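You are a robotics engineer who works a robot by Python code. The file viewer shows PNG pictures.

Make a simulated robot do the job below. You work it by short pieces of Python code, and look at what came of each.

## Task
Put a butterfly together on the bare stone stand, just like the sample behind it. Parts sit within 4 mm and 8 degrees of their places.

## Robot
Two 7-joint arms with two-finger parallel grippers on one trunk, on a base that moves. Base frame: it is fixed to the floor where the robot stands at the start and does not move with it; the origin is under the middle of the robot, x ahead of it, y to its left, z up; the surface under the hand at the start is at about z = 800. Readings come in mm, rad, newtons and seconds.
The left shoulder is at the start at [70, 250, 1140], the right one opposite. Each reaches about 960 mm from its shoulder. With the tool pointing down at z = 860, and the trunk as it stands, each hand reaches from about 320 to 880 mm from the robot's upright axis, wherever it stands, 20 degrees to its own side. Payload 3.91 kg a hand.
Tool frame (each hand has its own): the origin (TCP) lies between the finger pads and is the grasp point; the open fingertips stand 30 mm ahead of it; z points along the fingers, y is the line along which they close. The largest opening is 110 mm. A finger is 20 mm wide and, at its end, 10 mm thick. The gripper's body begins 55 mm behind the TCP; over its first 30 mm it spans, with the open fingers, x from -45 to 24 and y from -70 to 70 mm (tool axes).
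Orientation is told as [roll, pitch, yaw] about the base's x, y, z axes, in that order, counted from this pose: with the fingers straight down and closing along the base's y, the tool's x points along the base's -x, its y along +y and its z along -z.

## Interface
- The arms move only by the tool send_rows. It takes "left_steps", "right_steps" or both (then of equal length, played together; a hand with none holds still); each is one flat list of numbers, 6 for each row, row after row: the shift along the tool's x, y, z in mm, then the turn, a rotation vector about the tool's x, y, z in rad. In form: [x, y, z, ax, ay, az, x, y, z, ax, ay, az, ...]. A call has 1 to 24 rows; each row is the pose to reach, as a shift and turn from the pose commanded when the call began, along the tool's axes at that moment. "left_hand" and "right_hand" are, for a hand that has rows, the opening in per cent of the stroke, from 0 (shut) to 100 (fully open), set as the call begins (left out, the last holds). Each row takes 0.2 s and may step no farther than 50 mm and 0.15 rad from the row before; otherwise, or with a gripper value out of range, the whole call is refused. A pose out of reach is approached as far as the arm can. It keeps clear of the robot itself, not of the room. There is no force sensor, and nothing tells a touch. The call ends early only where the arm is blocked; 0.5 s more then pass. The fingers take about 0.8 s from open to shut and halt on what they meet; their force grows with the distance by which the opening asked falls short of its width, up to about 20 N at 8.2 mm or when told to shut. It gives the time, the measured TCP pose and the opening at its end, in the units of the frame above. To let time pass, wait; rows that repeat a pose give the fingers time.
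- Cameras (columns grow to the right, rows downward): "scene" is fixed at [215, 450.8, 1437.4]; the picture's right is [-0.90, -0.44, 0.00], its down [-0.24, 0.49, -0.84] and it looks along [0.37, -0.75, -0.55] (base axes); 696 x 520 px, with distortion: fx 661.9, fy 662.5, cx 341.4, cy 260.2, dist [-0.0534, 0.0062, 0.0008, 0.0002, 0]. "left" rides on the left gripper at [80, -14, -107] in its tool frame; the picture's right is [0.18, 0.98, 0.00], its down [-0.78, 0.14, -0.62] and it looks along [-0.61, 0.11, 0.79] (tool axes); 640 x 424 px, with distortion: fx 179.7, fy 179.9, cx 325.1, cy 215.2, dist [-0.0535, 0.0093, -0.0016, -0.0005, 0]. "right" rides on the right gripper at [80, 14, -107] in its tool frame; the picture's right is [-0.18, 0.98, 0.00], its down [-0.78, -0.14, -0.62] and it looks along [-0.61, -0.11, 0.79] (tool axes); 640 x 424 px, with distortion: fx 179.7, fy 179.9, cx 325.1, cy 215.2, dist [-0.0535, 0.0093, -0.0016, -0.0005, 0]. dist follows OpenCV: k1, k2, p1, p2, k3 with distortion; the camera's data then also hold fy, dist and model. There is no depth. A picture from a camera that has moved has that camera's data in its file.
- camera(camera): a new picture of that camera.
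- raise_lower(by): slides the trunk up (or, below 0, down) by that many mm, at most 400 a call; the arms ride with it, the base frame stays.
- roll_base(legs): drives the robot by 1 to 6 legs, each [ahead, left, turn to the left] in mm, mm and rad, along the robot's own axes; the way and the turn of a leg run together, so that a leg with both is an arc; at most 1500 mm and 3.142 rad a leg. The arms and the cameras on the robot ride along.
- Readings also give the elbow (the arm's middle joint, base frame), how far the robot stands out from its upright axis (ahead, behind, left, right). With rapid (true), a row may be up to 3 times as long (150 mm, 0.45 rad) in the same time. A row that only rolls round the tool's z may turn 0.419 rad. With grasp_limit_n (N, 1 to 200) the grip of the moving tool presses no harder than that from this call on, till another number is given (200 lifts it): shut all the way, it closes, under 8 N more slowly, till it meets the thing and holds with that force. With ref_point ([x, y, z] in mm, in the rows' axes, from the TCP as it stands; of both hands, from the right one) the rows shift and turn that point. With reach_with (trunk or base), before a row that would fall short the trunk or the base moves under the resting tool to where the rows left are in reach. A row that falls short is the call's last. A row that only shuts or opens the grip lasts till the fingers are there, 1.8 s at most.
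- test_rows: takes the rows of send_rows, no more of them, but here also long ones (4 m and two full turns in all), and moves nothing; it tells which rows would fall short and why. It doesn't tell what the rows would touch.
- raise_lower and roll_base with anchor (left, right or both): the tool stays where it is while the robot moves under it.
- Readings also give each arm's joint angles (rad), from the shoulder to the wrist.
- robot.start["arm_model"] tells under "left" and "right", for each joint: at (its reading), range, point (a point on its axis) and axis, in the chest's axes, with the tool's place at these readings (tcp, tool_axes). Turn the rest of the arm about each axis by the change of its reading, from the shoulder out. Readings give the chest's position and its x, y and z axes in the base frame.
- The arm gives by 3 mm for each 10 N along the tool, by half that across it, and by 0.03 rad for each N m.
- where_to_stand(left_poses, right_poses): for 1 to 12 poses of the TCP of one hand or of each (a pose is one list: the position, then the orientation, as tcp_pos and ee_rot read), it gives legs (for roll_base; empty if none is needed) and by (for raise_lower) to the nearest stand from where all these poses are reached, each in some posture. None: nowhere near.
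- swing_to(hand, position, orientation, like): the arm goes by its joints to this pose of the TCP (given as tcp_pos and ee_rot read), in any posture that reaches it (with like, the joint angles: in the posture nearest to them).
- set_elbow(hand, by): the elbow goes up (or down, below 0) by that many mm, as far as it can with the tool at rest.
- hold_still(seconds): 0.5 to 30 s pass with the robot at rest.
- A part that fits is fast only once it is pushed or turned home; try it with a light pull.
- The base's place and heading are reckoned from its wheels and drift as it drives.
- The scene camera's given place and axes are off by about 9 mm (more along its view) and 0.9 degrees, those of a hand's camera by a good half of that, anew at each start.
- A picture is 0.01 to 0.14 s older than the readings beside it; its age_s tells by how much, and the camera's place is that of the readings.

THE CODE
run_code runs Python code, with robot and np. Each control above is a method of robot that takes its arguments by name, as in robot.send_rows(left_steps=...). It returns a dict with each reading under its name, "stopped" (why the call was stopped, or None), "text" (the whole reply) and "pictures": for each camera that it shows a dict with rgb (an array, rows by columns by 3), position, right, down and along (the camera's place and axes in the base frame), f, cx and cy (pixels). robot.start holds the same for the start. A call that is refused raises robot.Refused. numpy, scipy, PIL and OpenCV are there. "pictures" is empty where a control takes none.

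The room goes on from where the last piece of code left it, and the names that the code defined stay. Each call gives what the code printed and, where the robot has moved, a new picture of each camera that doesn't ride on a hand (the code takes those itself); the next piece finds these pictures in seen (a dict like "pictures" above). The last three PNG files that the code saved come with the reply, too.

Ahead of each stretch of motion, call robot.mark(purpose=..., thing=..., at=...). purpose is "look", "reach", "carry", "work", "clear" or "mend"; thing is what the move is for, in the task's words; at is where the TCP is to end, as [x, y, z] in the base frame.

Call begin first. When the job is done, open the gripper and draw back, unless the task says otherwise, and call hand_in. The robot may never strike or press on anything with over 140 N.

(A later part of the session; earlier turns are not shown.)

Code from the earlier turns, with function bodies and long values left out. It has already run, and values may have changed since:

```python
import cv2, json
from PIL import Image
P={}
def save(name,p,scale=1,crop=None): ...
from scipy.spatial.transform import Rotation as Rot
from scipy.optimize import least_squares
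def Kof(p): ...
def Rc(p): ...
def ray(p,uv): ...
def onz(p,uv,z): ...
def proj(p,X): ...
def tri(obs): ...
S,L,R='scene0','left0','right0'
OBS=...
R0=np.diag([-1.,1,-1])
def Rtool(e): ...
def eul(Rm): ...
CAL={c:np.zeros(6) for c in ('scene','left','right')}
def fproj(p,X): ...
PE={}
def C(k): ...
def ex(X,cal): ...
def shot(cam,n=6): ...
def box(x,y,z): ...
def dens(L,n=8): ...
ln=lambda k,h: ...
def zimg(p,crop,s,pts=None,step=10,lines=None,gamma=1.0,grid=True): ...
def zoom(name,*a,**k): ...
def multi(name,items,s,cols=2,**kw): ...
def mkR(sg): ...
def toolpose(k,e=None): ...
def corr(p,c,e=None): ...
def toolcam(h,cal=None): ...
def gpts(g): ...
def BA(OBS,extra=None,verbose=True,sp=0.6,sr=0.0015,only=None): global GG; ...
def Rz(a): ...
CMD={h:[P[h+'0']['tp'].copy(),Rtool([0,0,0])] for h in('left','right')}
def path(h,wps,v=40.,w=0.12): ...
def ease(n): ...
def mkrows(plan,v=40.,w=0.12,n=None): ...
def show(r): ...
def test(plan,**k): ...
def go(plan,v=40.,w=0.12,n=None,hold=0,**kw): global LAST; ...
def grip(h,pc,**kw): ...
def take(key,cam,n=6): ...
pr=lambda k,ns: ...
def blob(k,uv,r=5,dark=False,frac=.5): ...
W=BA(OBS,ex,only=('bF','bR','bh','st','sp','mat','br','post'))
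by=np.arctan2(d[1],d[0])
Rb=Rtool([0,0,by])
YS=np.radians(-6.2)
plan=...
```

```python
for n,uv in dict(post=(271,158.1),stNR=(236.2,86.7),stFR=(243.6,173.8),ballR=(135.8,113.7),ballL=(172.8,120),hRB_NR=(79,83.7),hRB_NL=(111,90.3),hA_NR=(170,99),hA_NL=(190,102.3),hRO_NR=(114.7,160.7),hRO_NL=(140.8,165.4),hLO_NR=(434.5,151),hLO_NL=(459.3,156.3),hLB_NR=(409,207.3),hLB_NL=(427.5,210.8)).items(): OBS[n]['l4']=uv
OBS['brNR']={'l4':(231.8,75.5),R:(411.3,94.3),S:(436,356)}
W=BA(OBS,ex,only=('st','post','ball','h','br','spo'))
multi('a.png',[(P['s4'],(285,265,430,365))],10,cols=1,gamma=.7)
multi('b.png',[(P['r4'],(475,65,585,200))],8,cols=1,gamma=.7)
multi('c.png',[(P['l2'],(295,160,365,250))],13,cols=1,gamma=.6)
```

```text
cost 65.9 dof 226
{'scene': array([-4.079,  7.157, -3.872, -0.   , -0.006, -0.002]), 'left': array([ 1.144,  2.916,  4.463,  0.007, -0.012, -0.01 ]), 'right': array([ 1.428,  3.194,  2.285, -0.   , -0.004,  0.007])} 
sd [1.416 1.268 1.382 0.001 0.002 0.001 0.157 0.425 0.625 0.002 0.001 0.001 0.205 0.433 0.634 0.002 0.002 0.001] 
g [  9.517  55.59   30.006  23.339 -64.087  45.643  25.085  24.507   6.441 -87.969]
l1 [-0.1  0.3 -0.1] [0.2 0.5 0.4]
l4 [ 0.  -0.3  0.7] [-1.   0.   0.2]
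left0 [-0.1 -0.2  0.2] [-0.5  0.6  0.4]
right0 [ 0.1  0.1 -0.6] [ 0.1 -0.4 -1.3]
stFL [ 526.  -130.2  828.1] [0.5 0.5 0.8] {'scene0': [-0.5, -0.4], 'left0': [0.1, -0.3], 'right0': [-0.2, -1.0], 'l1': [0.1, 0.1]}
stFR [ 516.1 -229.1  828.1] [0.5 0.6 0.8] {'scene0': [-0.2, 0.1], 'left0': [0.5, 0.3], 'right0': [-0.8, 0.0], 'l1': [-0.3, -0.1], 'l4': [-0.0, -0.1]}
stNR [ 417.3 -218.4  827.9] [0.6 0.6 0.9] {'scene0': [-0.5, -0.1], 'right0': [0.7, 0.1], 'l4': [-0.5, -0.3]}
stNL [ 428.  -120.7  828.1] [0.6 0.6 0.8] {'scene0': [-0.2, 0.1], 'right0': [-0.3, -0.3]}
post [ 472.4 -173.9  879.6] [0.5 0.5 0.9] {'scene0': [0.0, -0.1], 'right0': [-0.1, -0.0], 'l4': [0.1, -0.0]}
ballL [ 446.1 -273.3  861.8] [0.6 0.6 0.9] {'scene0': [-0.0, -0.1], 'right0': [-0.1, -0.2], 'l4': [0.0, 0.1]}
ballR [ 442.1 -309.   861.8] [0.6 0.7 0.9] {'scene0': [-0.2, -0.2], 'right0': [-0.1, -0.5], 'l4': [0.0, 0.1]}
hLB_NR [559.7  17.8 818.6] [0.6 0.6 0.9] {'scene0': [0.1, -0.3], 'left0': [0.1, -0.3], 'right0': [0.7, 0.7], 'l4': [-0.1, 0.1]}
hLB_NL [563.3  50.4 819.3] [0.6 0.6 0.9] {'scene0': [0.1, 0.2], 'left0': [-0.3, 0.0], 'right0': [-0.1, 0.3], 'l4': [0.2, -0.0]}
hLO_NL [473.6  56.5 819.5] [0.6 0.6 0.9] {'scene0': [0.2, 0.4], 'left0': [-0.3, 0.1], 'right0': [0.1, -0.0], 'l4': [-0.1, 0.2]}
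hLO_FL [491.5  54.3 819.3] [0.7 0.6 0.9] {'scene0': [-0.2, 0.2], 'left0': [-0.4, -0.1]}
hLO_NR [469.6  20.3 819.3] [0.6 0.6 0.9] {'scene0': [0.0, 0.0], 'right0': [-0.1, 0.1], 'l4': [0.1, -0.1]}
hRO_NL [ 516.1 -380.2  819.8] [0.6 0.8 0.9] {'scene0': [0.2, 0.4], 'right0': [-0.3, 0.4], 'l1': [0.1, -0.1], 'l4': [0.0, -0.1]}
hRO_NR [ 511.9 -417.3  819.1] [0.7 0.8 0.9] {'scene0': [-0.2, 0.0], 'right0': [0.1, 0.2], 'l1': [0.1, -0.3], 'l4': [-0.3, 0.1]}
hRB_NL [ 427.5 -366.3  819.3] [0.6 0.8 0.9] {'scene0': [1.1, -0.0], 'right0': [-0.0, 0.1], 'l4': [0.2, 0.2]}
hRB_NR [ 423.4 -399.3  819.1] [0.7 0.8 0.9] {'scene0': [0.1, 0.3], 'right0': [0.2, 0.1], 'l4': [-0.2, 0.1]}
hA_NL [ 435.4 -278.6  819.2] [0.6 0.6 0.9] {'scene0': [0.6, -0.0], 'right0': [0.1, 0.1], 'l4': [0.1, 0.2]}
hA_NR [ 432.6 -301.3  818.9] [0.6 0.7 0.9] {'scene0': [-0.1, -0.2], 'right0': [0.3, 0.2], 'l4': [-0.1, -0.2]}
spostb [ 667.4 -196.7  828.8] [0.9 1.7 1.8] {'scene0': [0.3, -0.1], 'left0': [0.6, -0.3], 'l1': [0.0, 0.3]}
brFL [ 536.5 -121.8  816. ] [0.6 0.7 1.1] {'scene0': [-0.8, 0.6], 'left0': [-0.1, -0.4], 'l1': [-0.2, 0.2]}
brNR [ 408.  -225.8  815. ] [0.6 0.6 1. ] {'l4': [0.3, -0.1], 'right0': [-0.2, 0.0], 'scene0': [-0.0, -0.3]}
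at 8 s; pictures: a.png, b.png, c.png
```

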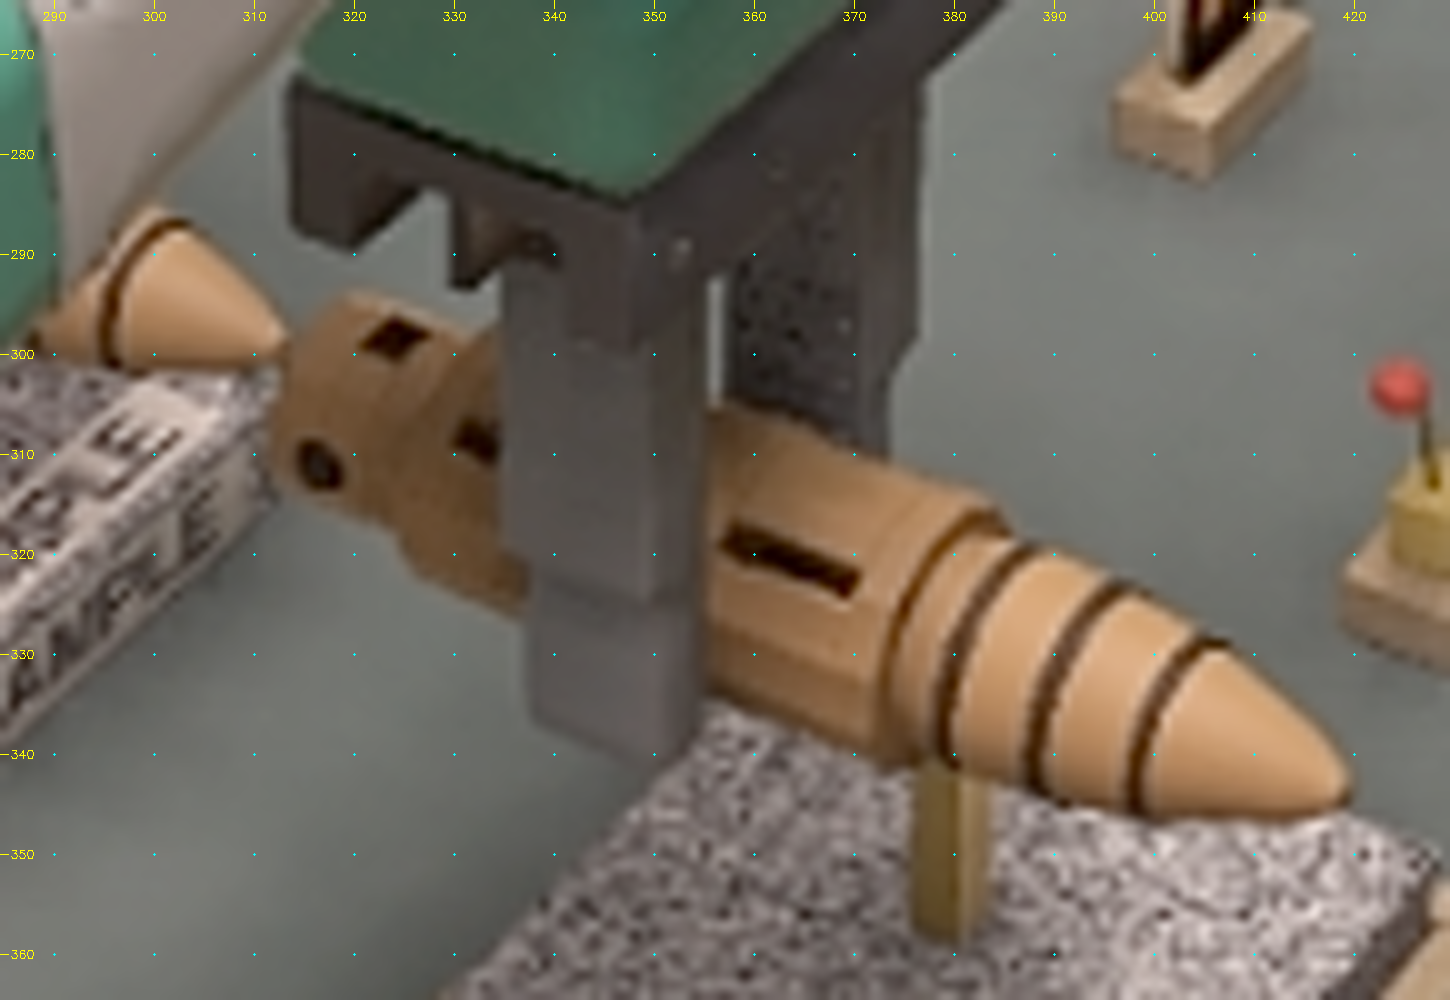

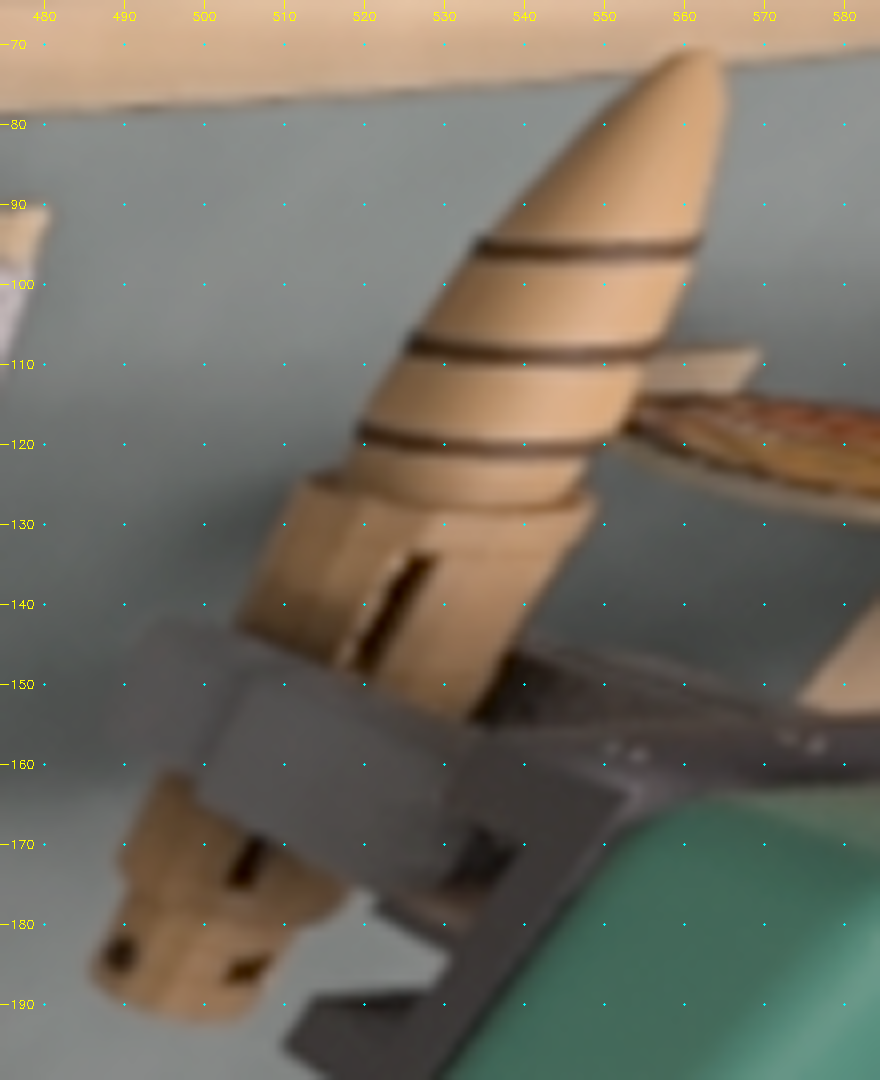

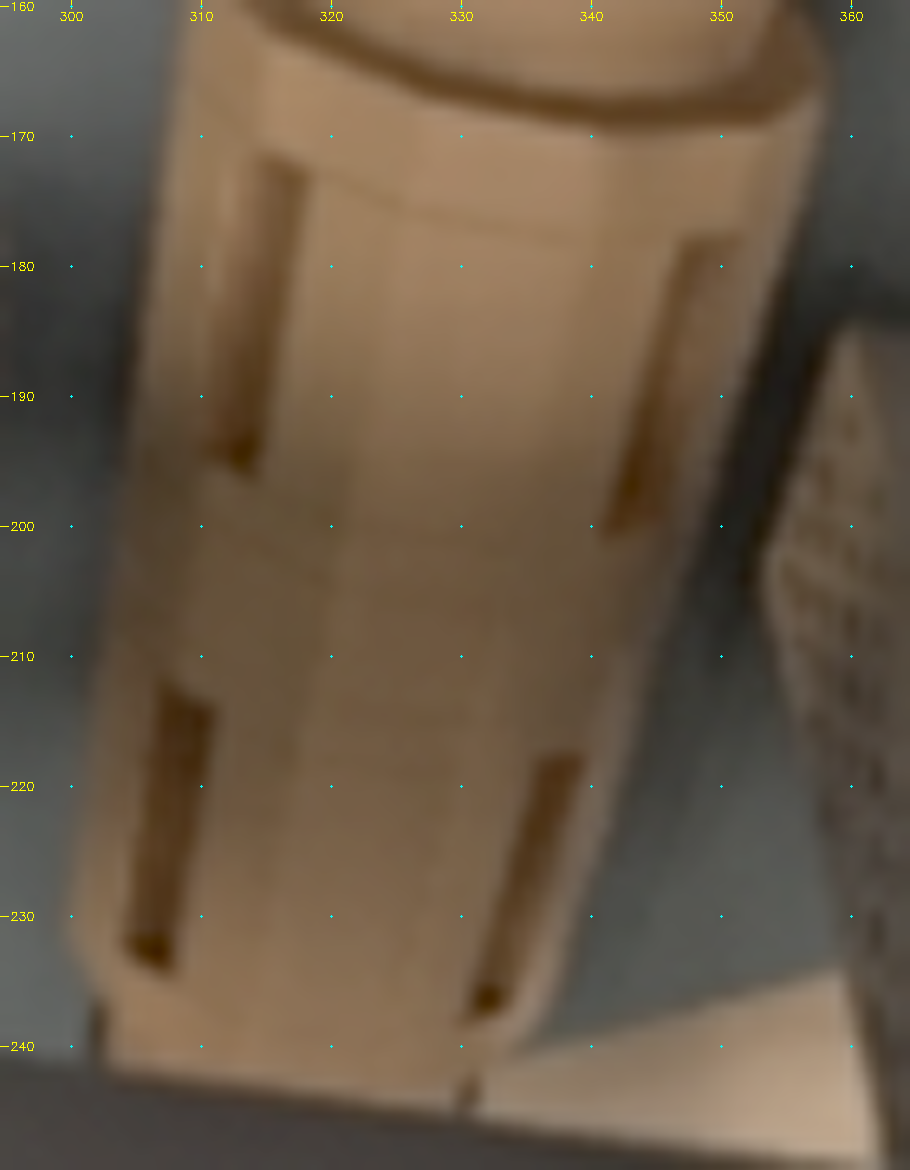

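```python
from scipy.ndimage import map_coordinates, gaussian_filter
BN=['x1','x2','x3','r1','r2','r3','sr','sf','yi','zi','yo','zo','xa','za','xe','ye','ze']
b0=np.array([-65.3,-52.8,-40,11.8,13.8,14.2,9.2,11.2,9.5,14.7,12.7,12.3,45.8,13.5,47,14,3.]); bs=np.array([2]*17,float)
def bpts(b):
    d=dict(zip(BN,b)); o={}
    for fr,xc,hl in(('F',d.get('xs',18),d['sf']),('R',-d.get('xs',18),d['sr'])):
        for lr,sg in(('L',1),('R',-1)):
            for e,se in(('f',1),('r',-1),('m',0)):
                o[fr+lr+e+'i']=[xc+se*hl,sg*d['yi'],d['zi']]; o[fr+lr+e+'o']=[xc+se*hl,sg*d['yo'],d['zo']]; o[fr+lr+e+'c']=[xc+se*hl,sg*(d['yo']+d['yi'])/2,(d['zo']+d['zi'])/2]
    o['ant']=[d['xa'],0,d['za']]; o['eL']=[d['xe'],d['ye'],d['ze']]; o['eR']=[d['xe'],-d['ye'],d['ze']]
    return {k:np.array(v) for k,v in o.items()}
BN.append('xs'); b0=np.r_[b0,18.]; bs=np.r_[bs,1.]
def PR(q): return Rot.from_euler('xyz',q[3:]).as_matrix()
def ringpts(b,i,th): return np.stack([np.full_like(th,b[i]),b[3+i]*np.sin(th),b[3+i]*np.cos(th)],1)
def ringobs(k,c,q,b,rng=2.2,ths=None,ok=None):
    g=P[k]['rgb'].astype(float).mean(2); out=[]
    cb=(c['position']-q[:3])@PR(q); t0=np.arctan2(cb[1],cb[2])
    for i in range(3):
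        th=t0+np.radians(np.arange(-66,67,12.))
        X=ringpts(b,i,th)@PR(q).T+q[:3]; uv=fproj(c,X); t=fproj(c,ringpts(b,i,th+.02)@PR(q).T+q[:3])-uv; t/=np.linalg.norm(t,axis=1,keepdims=True); n=t[:,::-1]*[1,-1]
        sc=np.linalg.norm(fproj(c,X+PR(q)[:,0])-uv,axis=1).mean()
        s=np.linspace(-1,1,41)*max(rng,4.5*sc)
        for j in range(len(th)):
            pp=uv[j]+s[:,None]*n[j]; v=map_coordinates(g,[pp[:,1],pp[:,0]],order=3,mode='nearest')
            e=min(v[:3].mean(),v[-3:].mean()); m=v.min()
            if m>.78*e: continue
            wv=np.clip((e+m)/2-v,0,None); s0=(wv*s).sum()/wv.sum()
            if ok is None or ok(uv[j]): out.append((i,th[j],uv[j]+s0*n[j],n[j]))
    return out
def ringres(c,q,b,ro):
    if not ro: return np.zeros(0)
    X=np.array([[b[i],b[3+i]*np.sin(t),b[3+i]*np.cos(t)] for i,t,_,_ in ro])@PR(q).T+q[:3]
    return ((fproj(c,X)-np.array([o[2] for o in ro]))*np.array([o[3] for o in ro])).sum(1)
BQ={'mat':np.array([688,-40.9,824,0,0,by]),'held':np.array([483,-119.5,927.5,0,0,-.113]),'samp':np.array([667.6,-196.7,884,0,0,np.radians(-6.4)])}
PE['r4']=np.zeros(6); P['r4']['tp']=P['right0']['tp']; P['r4']['tR']=P['right0']['tR']; PE['r4']=PE['right0']
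BV={('mat',S):{'FLmc':(178.6,358.2),'FRmc':(194.8,353.5),'RLmc':(185.6,374.5),'RRmc':(201.6,369.8),'ant':(181.5,343.6)},
('mat',L):{'FLmc':(259.1,149.4),'FRmc':(250.8,142.1),'RLmc':(269.3,138.2),'RRmc':(260.9,129.8),'ant':(247.6,154)},('mat',R):{},
('mat','l1'):{'RRrc':(320.6,139.9),'RRfc':(317.6,158.1),'RLrc':(342.4,144),'RLfc':(338.8,161.9),'FRrc':(315.2,172),'FRfc':(312.5,189.9),'FLrc':(335.3,175.5),'FLfc':(331.2,193),'ant':(319.4,203.1)},
('mat','l2'):{'RRri':(318.4,172.5),'RRfi':(314.4,196.5),'RLri':(346.8,177.5),'RLfi':(341,200.8),'FRro':(307,211.7),'FRri':(311.2,213.6),'FRfi':(307.7,234.5),'FRfo':(304,232.7),'FLri':(335.8,217.6),'FLro':(339.5,217.4),'FLfi':(330.4,238.3),'FLfo':(333.5,237.7)},
('held','l4'):{'RRri':(318.4,171.9),'RRfi':(314.3,195.8),'RLri':(346.6,176.8),'RLfi':(341,199.7),'FRro':(307,211.3),'FRri':(310.8,213.2),'FRfi':(307.4,234.2),'FRfo':(303.9,232.4),'FLri':(336,217.2),'FLro':(339.7,216.8),'FLfi':(330.3,237.8),'FLfo':(333.3,237.3)},
('held','s4'):{'RLfi':(358,316.6),'RLfo':(356.4,320),'RLri':(371,321.5),'RLro':(369.3,324.6),'ant':(324.1,298.3),'eL':(316.5,311.2),'FLfi':(331.5,306.3),'FLfo':(329.8,309.2)},
('held','r4'):{'ant':(505.4,185.6),'eR':(489.5,183.8),'RRri':(529.5,133.7),'FRfi':(505.5,175.5)},
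('samp',S):{'eL':(231.4,274.3)},('samp',L):{},('samp','l1'):{}}
OKF={('samp',L):lambda u:u[0]<163.5 or u[1]<83,('samp','l1'):lambda u:u[1]<189+(u[0]-115)*.52}
BB=b0.copy()
def bodyfit():
    global BB
    for it in range(3):
        RO={key:ringobs(key[1],C(key[1]),BQ[key[0]],BB,ok=OKF.get(key)) for key in BV}
        nm=list(BQ); cams={k:C(k) for _,k in BV}
        def f(x,det=False):
            b=x[:18]; Q=dict(zip(nm,x[18:18+6*len(nm)].reshape(-1,6))); e2=x[-6:]; bp=bpts(b)
            r=[(b-b0)/bs,e2/np.r_[[.8]*3,[.002]*3],Q['samp'][3:5]/.003,Q['mat'][3:5]/.004]; D={}
            for (n,k),o in BV.items():
                c=cams[k] if k!='l2' else corr(P[k],CAL['left'],e2); q=Q[n]
                a=(fproj(c,np.array([bp[j] for j in o])@PR(q).T+q[:3])-np.array(list(o.values()))).ravel() if o else np.zeros(0)
                rr=ringres(c,q,b,RO[(n,k)]); r+=[a/.35,rr/.5]; D[(n,k)]=(a.round(1),len(rr),rr.mean().round(2),rr.std().round(2))
            return D if det else np.concatenate(r)
        s=least_squares(f,np.r_[BB,np.concatenate([BQ[n] for n in nm]),PE.get('l2',np.zeros(6))],loss='soft_l1',x_scale='jac')
        BB=s.x[:18]; BQ.update(zip(nm,s.x[18:18+6*len(nm)].reshape(-1,6))); PE['l2']=s.x[-6:]
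    for k,v in f(s.x,True).items(): print(k,*v)
    print(dict(zip(BN,BB.round(2)))); print(BQ,PE['l2'])
bodyfit()
tp,tR=toolpose('l4',PE['l4']); print('tool',tp,eul(tR),'body in tool',(BQ['held'][:3]-tp)@tR, Rot.from_matrix((tR@R0).T@PR(BQ['held'])).as_euler('xyz'))
q=BQ['samp']; print('sample post base in body',(W['spostb']-q[:3])@PR(q)); print([((W[k]-q[:3])@PR(q)) for k in('sballL','sballR')])
```

```text
('mat', 'scene0') [ 0.2 -0.1  0.1 -0.2  0.   0.3  0.6 -0.1  0.2 -0.1] 33 0.03 0.1
('mat', 'left0') [ 0.   0.1 -0.  -0.3 -0.1 -0.1 -0.1  0.1  0.1  0.2] 32 -0.03 0.08
('mat', 'right0') [] 34 0.0 0.11
('mat', 'l1') [-0.  -0.1  0.  -0.2  0.5  0.2 -0.1 -0.1  0.2 -0.1 -0.  -0.1  0.2  0.   0.2  0.   0.2  0.3] 35 -0.02 0.09
('mat', 'l2') [-0.1  0.  -0.2 -0.2  0.1  0.1 -0.5 -0.1  0.2  0.1  0.   0.2 -0.   0.3  0.   0.2 -0.   0.   0.3 -0.5 -0.3 -0.2  0.2 -0.5] 35 -0.01 0.13
('held', 'l4') [-0.4 -0.  -0.3 -0.   0.   0.1 -0.7  0.3  0.1  0.1  0.3  0.2  0.2  0.3  0.   0.2 -0.3 -0.  -0.1 -0.3 -0.3 -0.1  0.4 -0.4] 36 -0.22 0.17
('held', 's4') [-0.2  0.2 -0.  -0.7 -0.1  0.5  0.2 -0.1 -0.   0.2 -0.2  0.1 -0.2 -0.   0.  -0.5] 36 0.03 0.17
('held', 'r4') [ 0.1 -0.2  0.4 -0.3 -0.2 -0.7  0.3 -0.1] 35 0.53 0.18
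('samp', 'scene0') [-0.2 -0.1] 35 0.04 0.15
('samp', 'left0') [] 25 0.01 0.08
('samp', 'l1') [] 30 0.11 1.53
{'x1': np.float64(-65.02), 'x2': np.float64(-52.75), 'x3': np.float64(-40.67), 'r1': np.float64(10.98), 'r2': np.float64(13.11), 'r3': np.float64(13.98), 'sr': np.float64(9.1), 'sf': np.float64(11.15), 'yi': np.float64(9.51), 'zi': np.float64(13.99), 'yo': np.float64(12.72), 'zo': np.float64(12.32), 'xa': np.float64(46.14), 'za': np.float64(12.97), 'xe': np.float64(48.22), 'ye': np.float64(14.3), 'ze': np.float64(1.37), 'xs': np.float64(17.99)}
{'mat': array([687.998, -40.704, 824.559,   0.001,   0.001,  -0.663]), 'held': array([ 483.522, -119.442,  928.769,    0.004,   -0.005,   -0.111]), 'samp': array([ 667.055, -195.385,  882.457,   -0.   ,    0.001,   -0.106])} [-0.757  0.662 -0.272 -0.     0.     0.   ]
tool [ 482.788 -119.422  945.823] [ 0.003  0.003 -0.111] body in tool [-0.778  0.005 17.052] [ 0.001 -0.007  0.   ]
sample post base in body [  0.481  -1.274 -53.697]
[array([46.572, 16.832, 54.298]), array([ 46.288, -19.077,  54.295])]
at 8 s; pictures: none, as the robot has not moved
```

```python
def T(p,Rm): M=np.eye(4); M[:3,:3]=Rm; M[:3,3]=p; return M
def Tq(q): return T(q[:3],PR(q))
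inv=np.linalg.inv
YS=np.radians(-6.1)
POST=W['post'].copy()
def delta_cmd(h,Tnow,Twant):
    D=Twant@inv(Tnow); M=D@T(*CMD[h]); return M[:3,3],M[:3,:3]
want=T([POST[0],POST[1],902.5],Rz(YS))
tgt=delta_cmd('left',Tq(BQ['held']),want); print(tgt[0],eul(tgt[1]))
r=go({'left':[(tgt[0]+[2,9,12],tgt[1]),tgt]},v=22,hold=1)
take('l5','left'); take('s5','scene'); take('r5','right')
postbox=lambda o,yaw: [dens(g)@Rz(yaw).T+o for g in box((-4,4),(-4,4),(-51.5,0))]
multi('a.png',[(P['s5'],(320,270,450,375),{'lines':[fproj(C('s5'),g) for g in postbox(POST,YS)]}),(P['scene0'],(245,275,290,320),{'lines':[fproj(C(S),g) for g in postbox(np.r_[BQ['samp'][:2],879.6],YS)]})],8,gamma=.7)
multi('b.png',[(P['r5'],(410,50,540,200))],7,cols=1,gamma=.7)
multi('c.png',[(P['l5'],(230,40,430,250))],5,cols=1,gamma=.7)
```

```text
[ 473.981 -174.428  918.725] [-0.004  0.005 -0.104]
t 9.4 stopped None
left [ 472.9 -174.5  920.9] [-0.001, 0.0, -0.102] w 33.7 | read-cmd [-1.1 -0.1  2.2] [ 3. -5.  2.] q [1.449, -0.079, -1.522, 1.539, 1.445, -1.62, 1.508]
right [ 436.7 -377.5 1059.1] [0.001, 0.002, 0.0] w 110.0 | read-cmd [-0.8  0.2 -0.3] [ 1.  2. -0.] q [1.117, 1.232, -0.71, 2.159, -1.454, 2.007, -2.253]
l5 cam-cmd [-2.7  1.9  0.7] read-cmd [-1.1 -0.1  2.2] [ 2.5 -4.6  0.6]
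r5 cam-cmd [ 0.6 -0.3  0.1] read-cmd [-0.8  0.2 -0.3] [0.8 2.7 0.4]
at 9 s; pictures: scene, b.png, c.png
```

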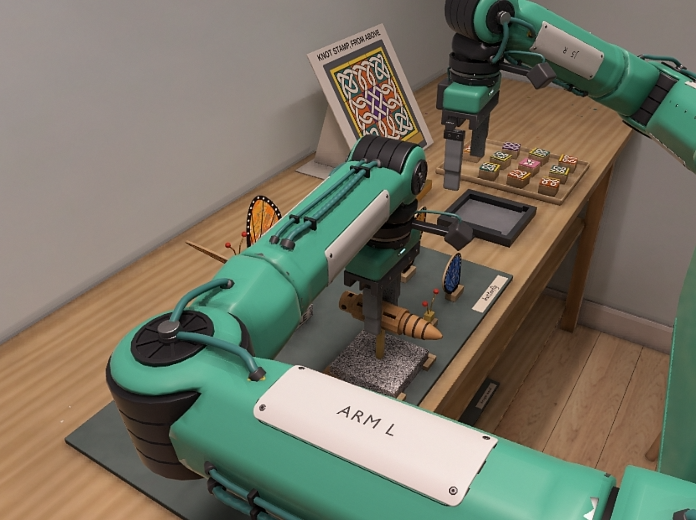

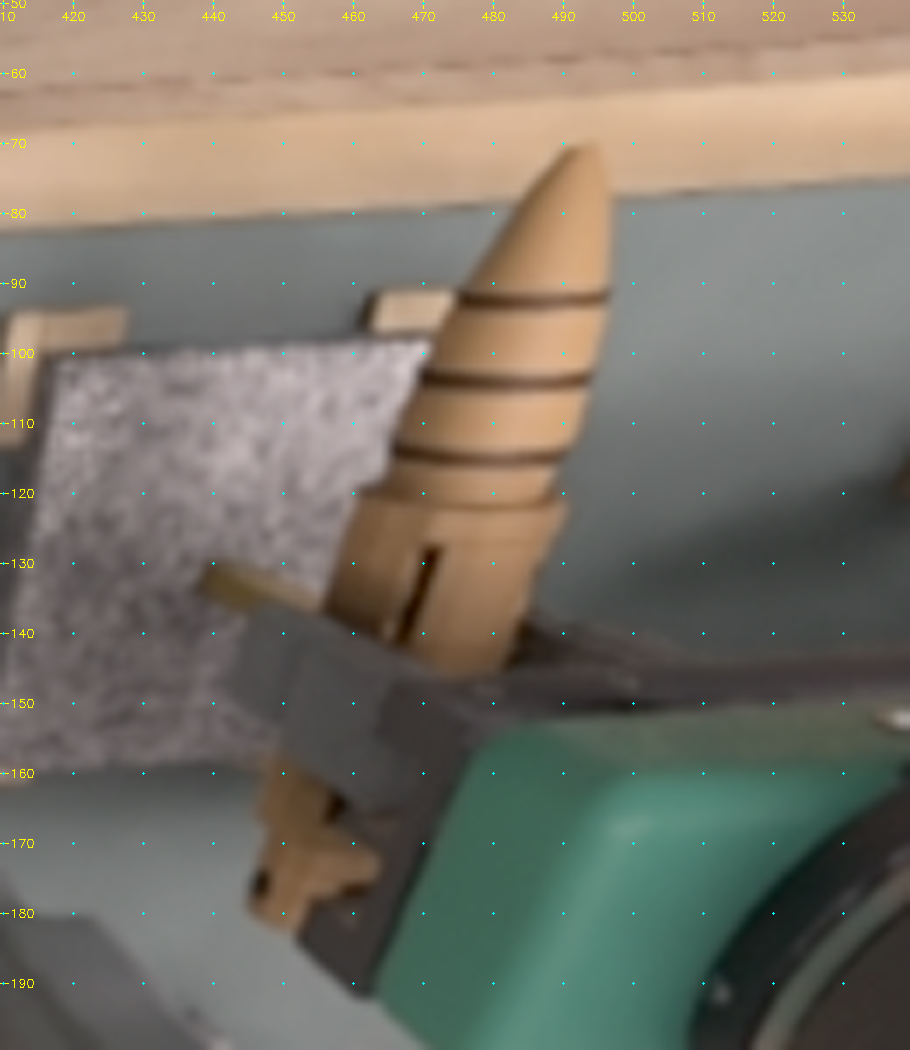

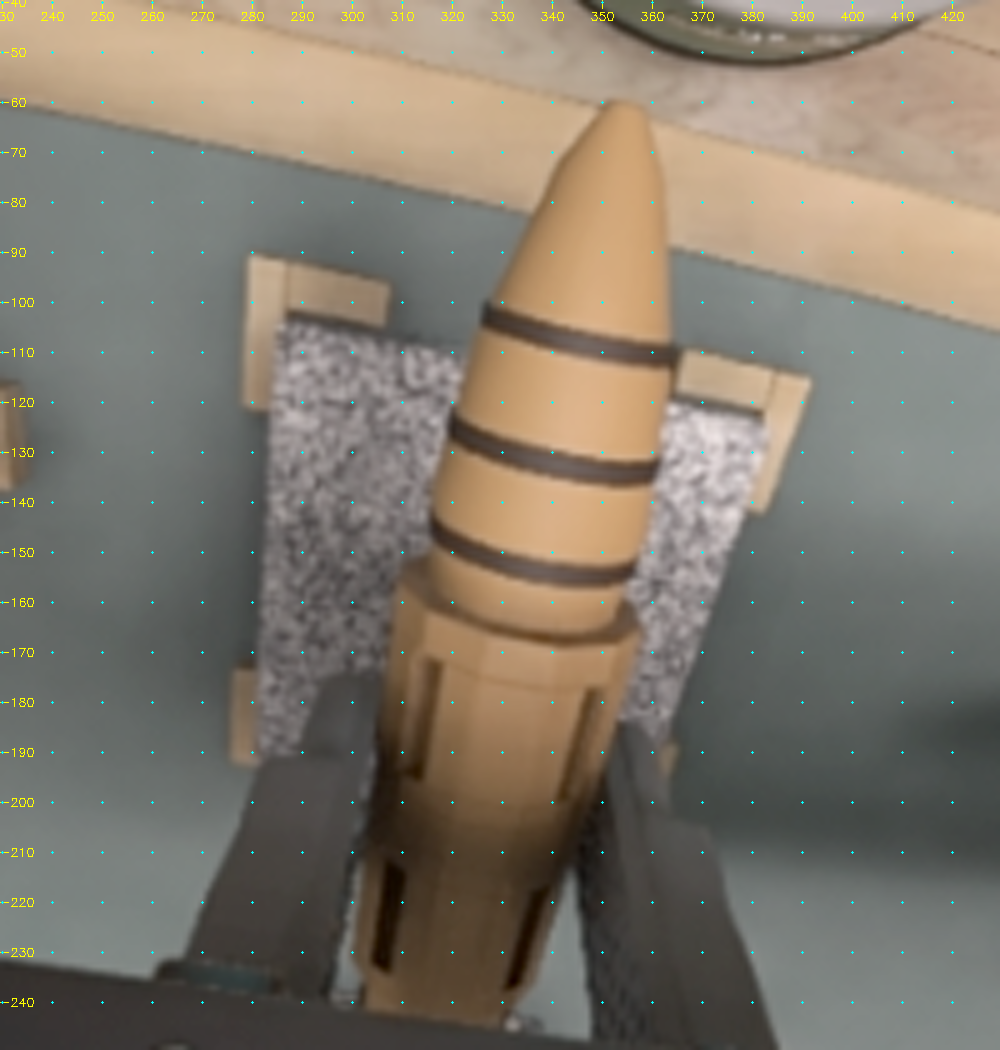

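```python
ZS=np.mean([W[k][2] for k in('stFL','stFR','stNR','stNL')]); RES=.4
gx=np.arange(-52,52,RES); GXX,GYY=np.meshgrid(gx,gx,indexing='ij')
def stoneX(a,b): return np.stack([a,b,np.zeros_like(a)],-1)@Rz(YS).T+[POST[0],POST[1],ZS]
def ortho(k,c=None):
    uv=fproj(c or C(k),stoneX(GXX,GYY).reshape(-1,3)); im=P[k]['rgb'].astype(np.float32)
    return cv2.remap(im,uv[:,0].reshape(GXX.shape).astype(np.float32),uv[:,1].reshape(GXX.shape).astype(np.float32),cv2.INTER_CUBIC)
def hp_(im): g=np.log(im.mean(2).clip(1)+5); return (gaussian_filter(g,1.5)-gaussian_filter(g,8)).astype(np.float32)
REFS=['l4']
def stonematch(k,ref='l4',h=20,sr=14,thr=.6):
    A=hp_(ortho(ref)); c=C(k); B=hp_(ortho(k)); out=[]; n=len(gx)
    Bp=np.pad(B,sr)
    for i in range(h+8,n-h-8,20):
        for j in range(h+8,n-h-8,20):
            m=cv2.matchTemplate(Bp[i-h:i+h+1+2*sr,j-h:j+h+1+2*sr],A[i-h:i+h+1,j-h:j+h+1],cv2.TM_CCOEFF_NORMED)
            a,b=np.unravel_index(m.argmax(),m.shape)
            if m[a,b]<thr or min(a,b)==0 or max(a,b)==2*sr: continue
            da=(m[a-1,b]-m[a+1,b])/(2*(m[a-1,b]-2*m[a,b]+m[a+1,b])); db=(m[a,b-1]-m[a,b+1])/(2*(m[a,b-1]-2*m[a,b]+m[a,b+1]))
            X=stoneX(np.array(gx[i]),np.array(gx[j])); Xb=stoneX(np.array(gx[i]+(a+da-sr)*RES),np.array(gx[j]+(b+db-sr)*RES))
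            out.append((X,fproj(c,Xb)[0],m[a,b],Xb-X))
    return out
def posefit(k,pairs,sp=1.0,sr=.002,sig=.3):
    X=np.array([p[0] for p in pairs]); uv=np.array([p[1] for p in pairs]); h=P[k]['cam']
    f=lambda e:np.r_[e[:3]/sp,e[3:]/sr,((fproj(corr(P[k],CAL[h],e),X)-uv)/sig).ravel()]
    s=least_squares(f,np.zeros(6),loss='soft_l1',x_scale='jac'); PE[k]=s.x
    tp,tR=toolpose(k,s.x)
    print(k,'n',len(X),'rms',(np.median(np.abs(s.fun[6:]))*sig).round(2),'e',s.x[:3].round(2),(s.x[3:]*1e3).round(1),'tool',tp.round(2),eul(tR).round(4),'true-cmd',(tp-P[k]['cmd'][0]).round(2))
    return T(tp,tR)
tp,tR=toolpose('l4',PE['l4']); TB=inv(T(tp,tR))@Tq(BQ['held'])
m=stonematch('l5'); T5=posefit('l5',m)
B5=T5@TB; q5=np.r_[B5[:3,3],Rot.from_matrix(B5[:3,:3]).as_euler('xyz')]; print('body by hand cam',q5,'post',POST)
P['r5']['tp']=P['right0']['tp']; P['r5']['tR']=P['right0']['tR']; PE['r5']=PE['right0']
for k in('s5','r5'):
    ro=ringobs(k,C(k),q5,BB); rr=ringres(C(k),q5,BB,ro); print(k,len(rr),rr.mean().round(2),rr.std().round(2))
bp=bpts(BB); pj=lambda k,q:fproj(C(k),np.array(list(bp.values()))@PR(q).T+q[:3])
multi('a.png',[(P['s5'],(330,280,450,365),{'pts':pj('s5',q5),'lines':[fproj(C('s5'),g) for g in postbox(POST,YS)]}),(P['scene0'],(245,275,290,320),{'lines':[fproj(C(S),g) for g in postbox(np.r_[BQ['samp'][:2],879.6],YS)]})],8,gamma=.7)
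Image.fromarray(np.hstack([ortho('l4'),ortho('l5'),ortho('l1'),ortho('scene0')]).clip(0,255).astype(np.uint8)).resize((1560,390)).save('b.png')
```

```text
l5 n 27 rms 0.05 e [-0.04 -0.66 -0.66] [-0.4  0.1  1.3] tool [ 472.03 -174.15  919.51] [-0.002  0.001 -0.102] true-cmd [-1.95  0.27  0.78]
body by hand cam [ 472.795 -174.26   902.457   -0.001   -0.007   -0.102] post [ 472.417 -173.94   879.563]
s5 36 0.09 0.18
r5 33 0.48 0.19
at 9 s; pictures: a.png, b.png
```

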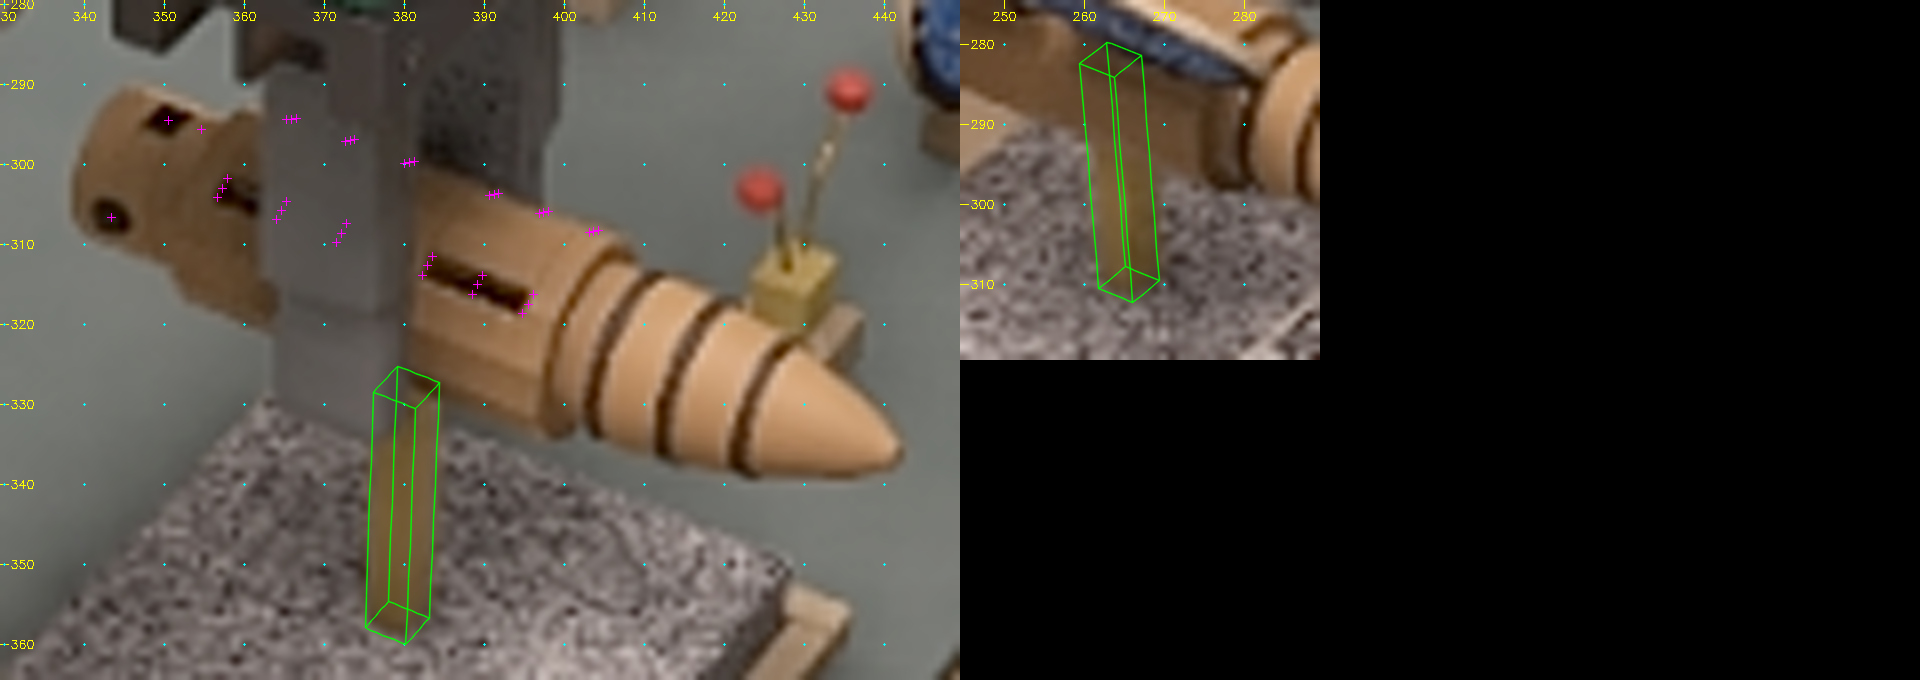

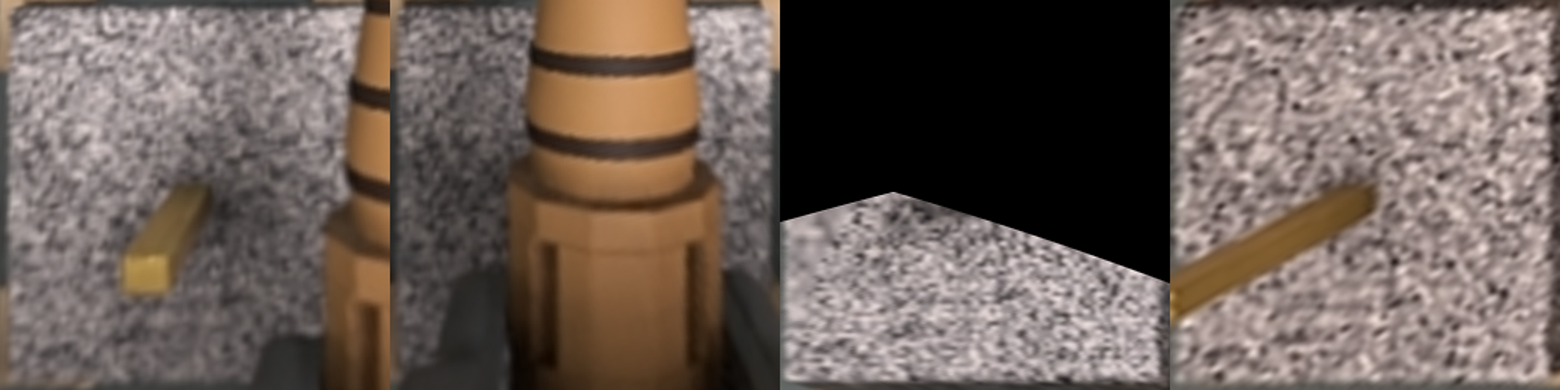

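```python
robot.mark(purpose='work',thing='butterfly body onto the post',at=[472,-174,899])
tgt=delta_cmd('left',B5,T([POST[0],POST[1],880.5],Rz(YS)@Rot.from_euler('y',-.002).as_matrix()))
r=go({'left':[(tgt[0]+[0,0,18],tgt[1]),tgt]},n=6,hold=1)
take('l6','left'); take('s6','scene')
def Q6(M): return np.r_[M[:3,3],Rot.from_matrix(M[:3,:3]).as_euler('xyz')]
T6=posefit('l6',stonematch('l6')); q6=Q6(T6@TB); print('body',q6)
for k in('s6','l6'):
    ro=ringobs(k,C(k),q6,BB); rr=ringres(C(k),q6,BB,ro); print(k,len(rr),rr.mean().round(2),rr.std().round(2))
multi('a.png',[(P['s6'],(330,285,450,375),{'pts':pj('s6',q6)}),(P['l6'],(270,80,400,250),{'s':5,'pts':pj('l6',q6)})],8,gamma=.7)
```

```text
t 10.8 stopped None
left [ 473.6 -174.3  899.1] [-0.007, 0.004, -0.105] w 33.7 | read-cmd [-0.1 -0.2  2.3] [-4. -5.  4.] q [1.429, -0.075, -1.555, 1.532, 1.433, -1.583, 1.501]
right [ 436.7 -377.6 1059.1] [0.001, 0.002, 0.0] w 110.0 | read-cmd [-0.8  0.1 -0.3] [ 1.  2. -0.] q [1.117, 1.232, -0.71, 2.159, -1.454, 2.007, -2.253]
l6 cam-cmd [-1.7  0.9  2.2] read-cmd [-0.1 -0.2  2.3] [-4.4 -3.2  5.4]
l6 n 24 rms 0.04 e [-0.25 -0.29 -0.32] [-0.   0.1  0.9] tool [ 472.54 -174.08  898.69] [-0.008  0.006 -0.102] true-cmd [-1.14  0.06  1.92]
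body [ 473.2   -174.272  881.631   -0.007   -0.001   -0.102]
s6 36 0.09 0.22
l6 35 -0.22 0.13
at 11 s; pictures: scene, a.png
```

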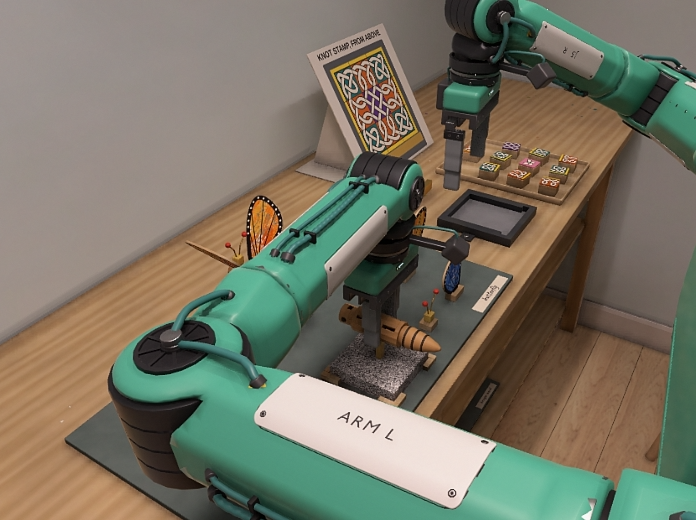

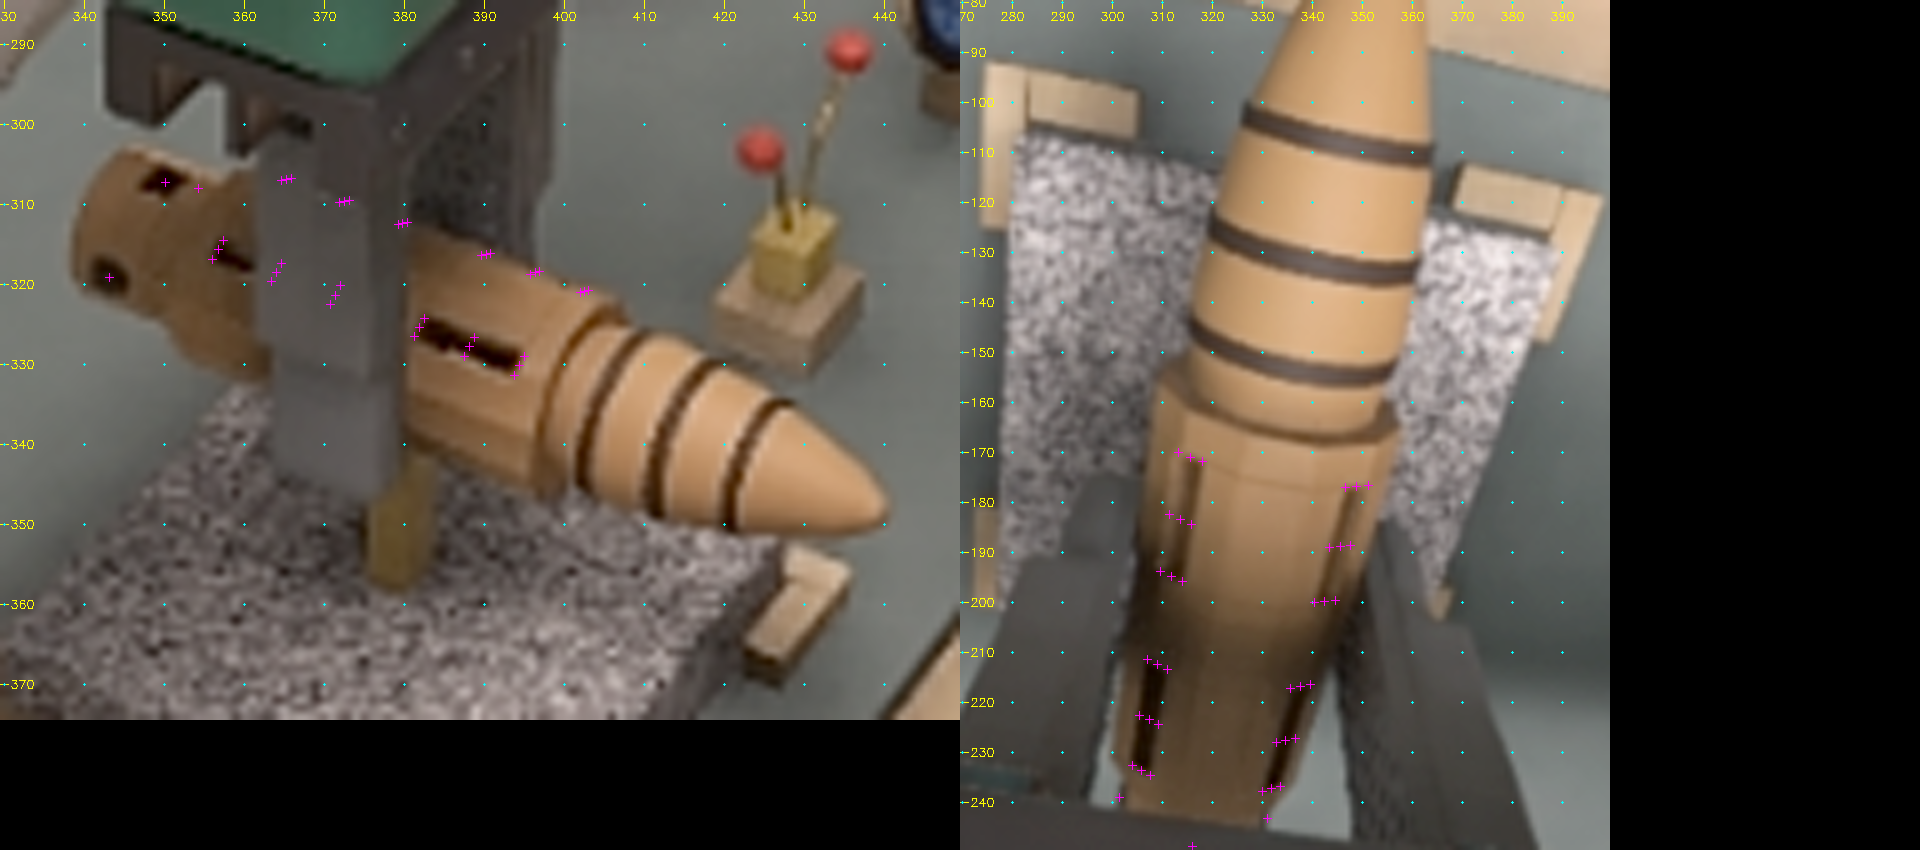

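```python
p,Rm=CMD['left']
r=go({'left':[(p+[-.3,0,-3],Rm)]},n=2,hold=1)
take('l7','left')
T7=posefit('l7',stonematch('l7')); q7=Q6(T7@TB); print('body',q7)
ro=ringobs('l7',C('l7'),q7,BB); rr=ringres(C('l7'),q7,BB,ro); print(len(rr),rr.mean().round(2),rr.std().round(2))
```

```text
t 11.5 stopped None
left [ 473.6 -174.3  899.1] [-0.007, 0.004, -0.105] w 33.7 | read-cmd [ 0.2 -0.2  5.3] [-4. -5.  4.] q [1.429, -0.075, -1.555, 1.532, 1.431, -1.583, 1.501]
right [ 436.4 -377.4 1059.2] [0.001, 0.002, 0.0] w 110.0 | read-cmd [-1.1  0.3 -0.2] [ 1.  2. -0.] q [1.117, 1.232, -0.71, 2.159, -1.454, 2.007, -2.253]
l7 cam-cmd [-1.5  0.9  5. ] read-cmd [ 0.2 -0.2  5.3] [-5.3 -4.3  5.6]
l7 n 24 rms 0.03 e [-0.24 -0.27 -0.3 ] [-0.   0.1  0.9] tool [ 472.52 -174.05  898.65] [-0.009  0.005 -0.102] true-cmd [-0.86  0.09  4.89]
body [ 473.192 -174.259  881.597   -0.007   -0.003   -0.102]
35 -0.22 0.14
at 12 s; pictures: scene
```

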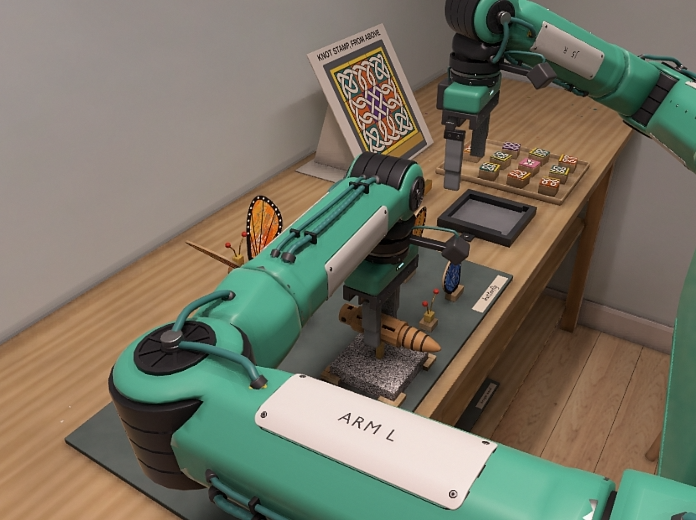

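```python
q=BQ['samp']; DB={k:(W[k]-q[:3])@PR(q) for k in W if k[:2] in('od','bd')}
for pre in('od','bd',''):
    A=np.array([v for k,v in DB.items() if k.startswith(pre)]); m=A.mean(0); u,s,vt=np.linalg.svd(A-m); n=vt[2]*np.sign(vt[2][2])
    print(pre,n,'tilt from vertical',np.degrees(np.arcsin(n[2])),'offset of plane from axis',m@n, 'at slot centre',(m-[0,-11.1,13.15])@n,s)
ph=np.radians(40); U=np.array([0,-np.sin(ph),np.cos(ph)]); N=np.array([0,np.cos(ph),np.sin(ph)])
for k,v in DB.items(): print(k,np.round([v[0],v@U,v@N],1))
multi('a.png',[(P[S],(192,395,255,465)),(P[S],(275,378,335,495))],10,gamma=.7)
multi('b.png',[(P[S],(390,200,432,285)),(P[S],(435,248,470,305))],14,gamma=.7)
multi('c.png',[(P['l4'],(0,80,160,215)),(P['l4'],(400,140,500,255))],7,gamma=.7)
```

```text
od [0.004 0.739 0.673] tilt from vertical 42.316164800871945 offset of plane from axis 1.6242157161053443 at slot centre 0.9790055928967655 [98.432 71.551  1.721]
bd [0.006 0.739 0.673] tilt from vertical 42.33589793842648 offset of plane from axis 1.52839300799849 at slot centre 0.877092254341006 [75.519 38.037  0.957]
 [0.004 0.74  0.673] tilt from vertical 42.30228325708539 offset of plane from axis 1.5797787008929096 at slot centre 0.9387504999556244 [239.673  82.08    1.979]
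od0 [ 4.6 62.2 -1.2]
od1 [ 4.7 72.1 -0.7]
od2 [ 6.6 82.  -1.7]
od3 [10.4 91.  -2. ]
od4 [16.8 98.6 -2.2]
od5 [ 25.  104.7  -3.1]
od6 [ 33.9 109.3  -3.7]
od7 [ 42.7 112.7  -3.1]
od8 [ 52.5 114.5  -2.9]
od9 [ 62.1 113.1  -3.2]
od10 [ 67.7 104.9  -3.3]
od11 [66.8 95.  -1.5]
od12 [66.  85.4 -2.4]
od13 [63.1 75.7 -1.4]
od14 [59.5 66.6 -1.4]
od15 [55.5 57.5 -1.5]
bd0 [-8.1 59.1 -0.8]
bd1 [-8.7 67.  -1.3]
bd2 [-10.6  74.4  -1.3]
bd3 [-14.4  81.1  -1.7]
bd4 [-20.5  85.7  -2.2]
bd5 [-27.7  88.6  -1.7]
bd6 [-35.5  89.2  -1.8]
bd7 [-43.2  87.5  -1.6]
bd8 [-50.1  84.6  -2.2]
bd9 [-56.5  79.5  -0.9]
bd10 [-61.1  73.4  -0.9]
bd11 [-63.4  66.2  -0.8]
bd12 [-62.7  58.4  -0.6]
at 12 s; pictures: a.png, b.png
```

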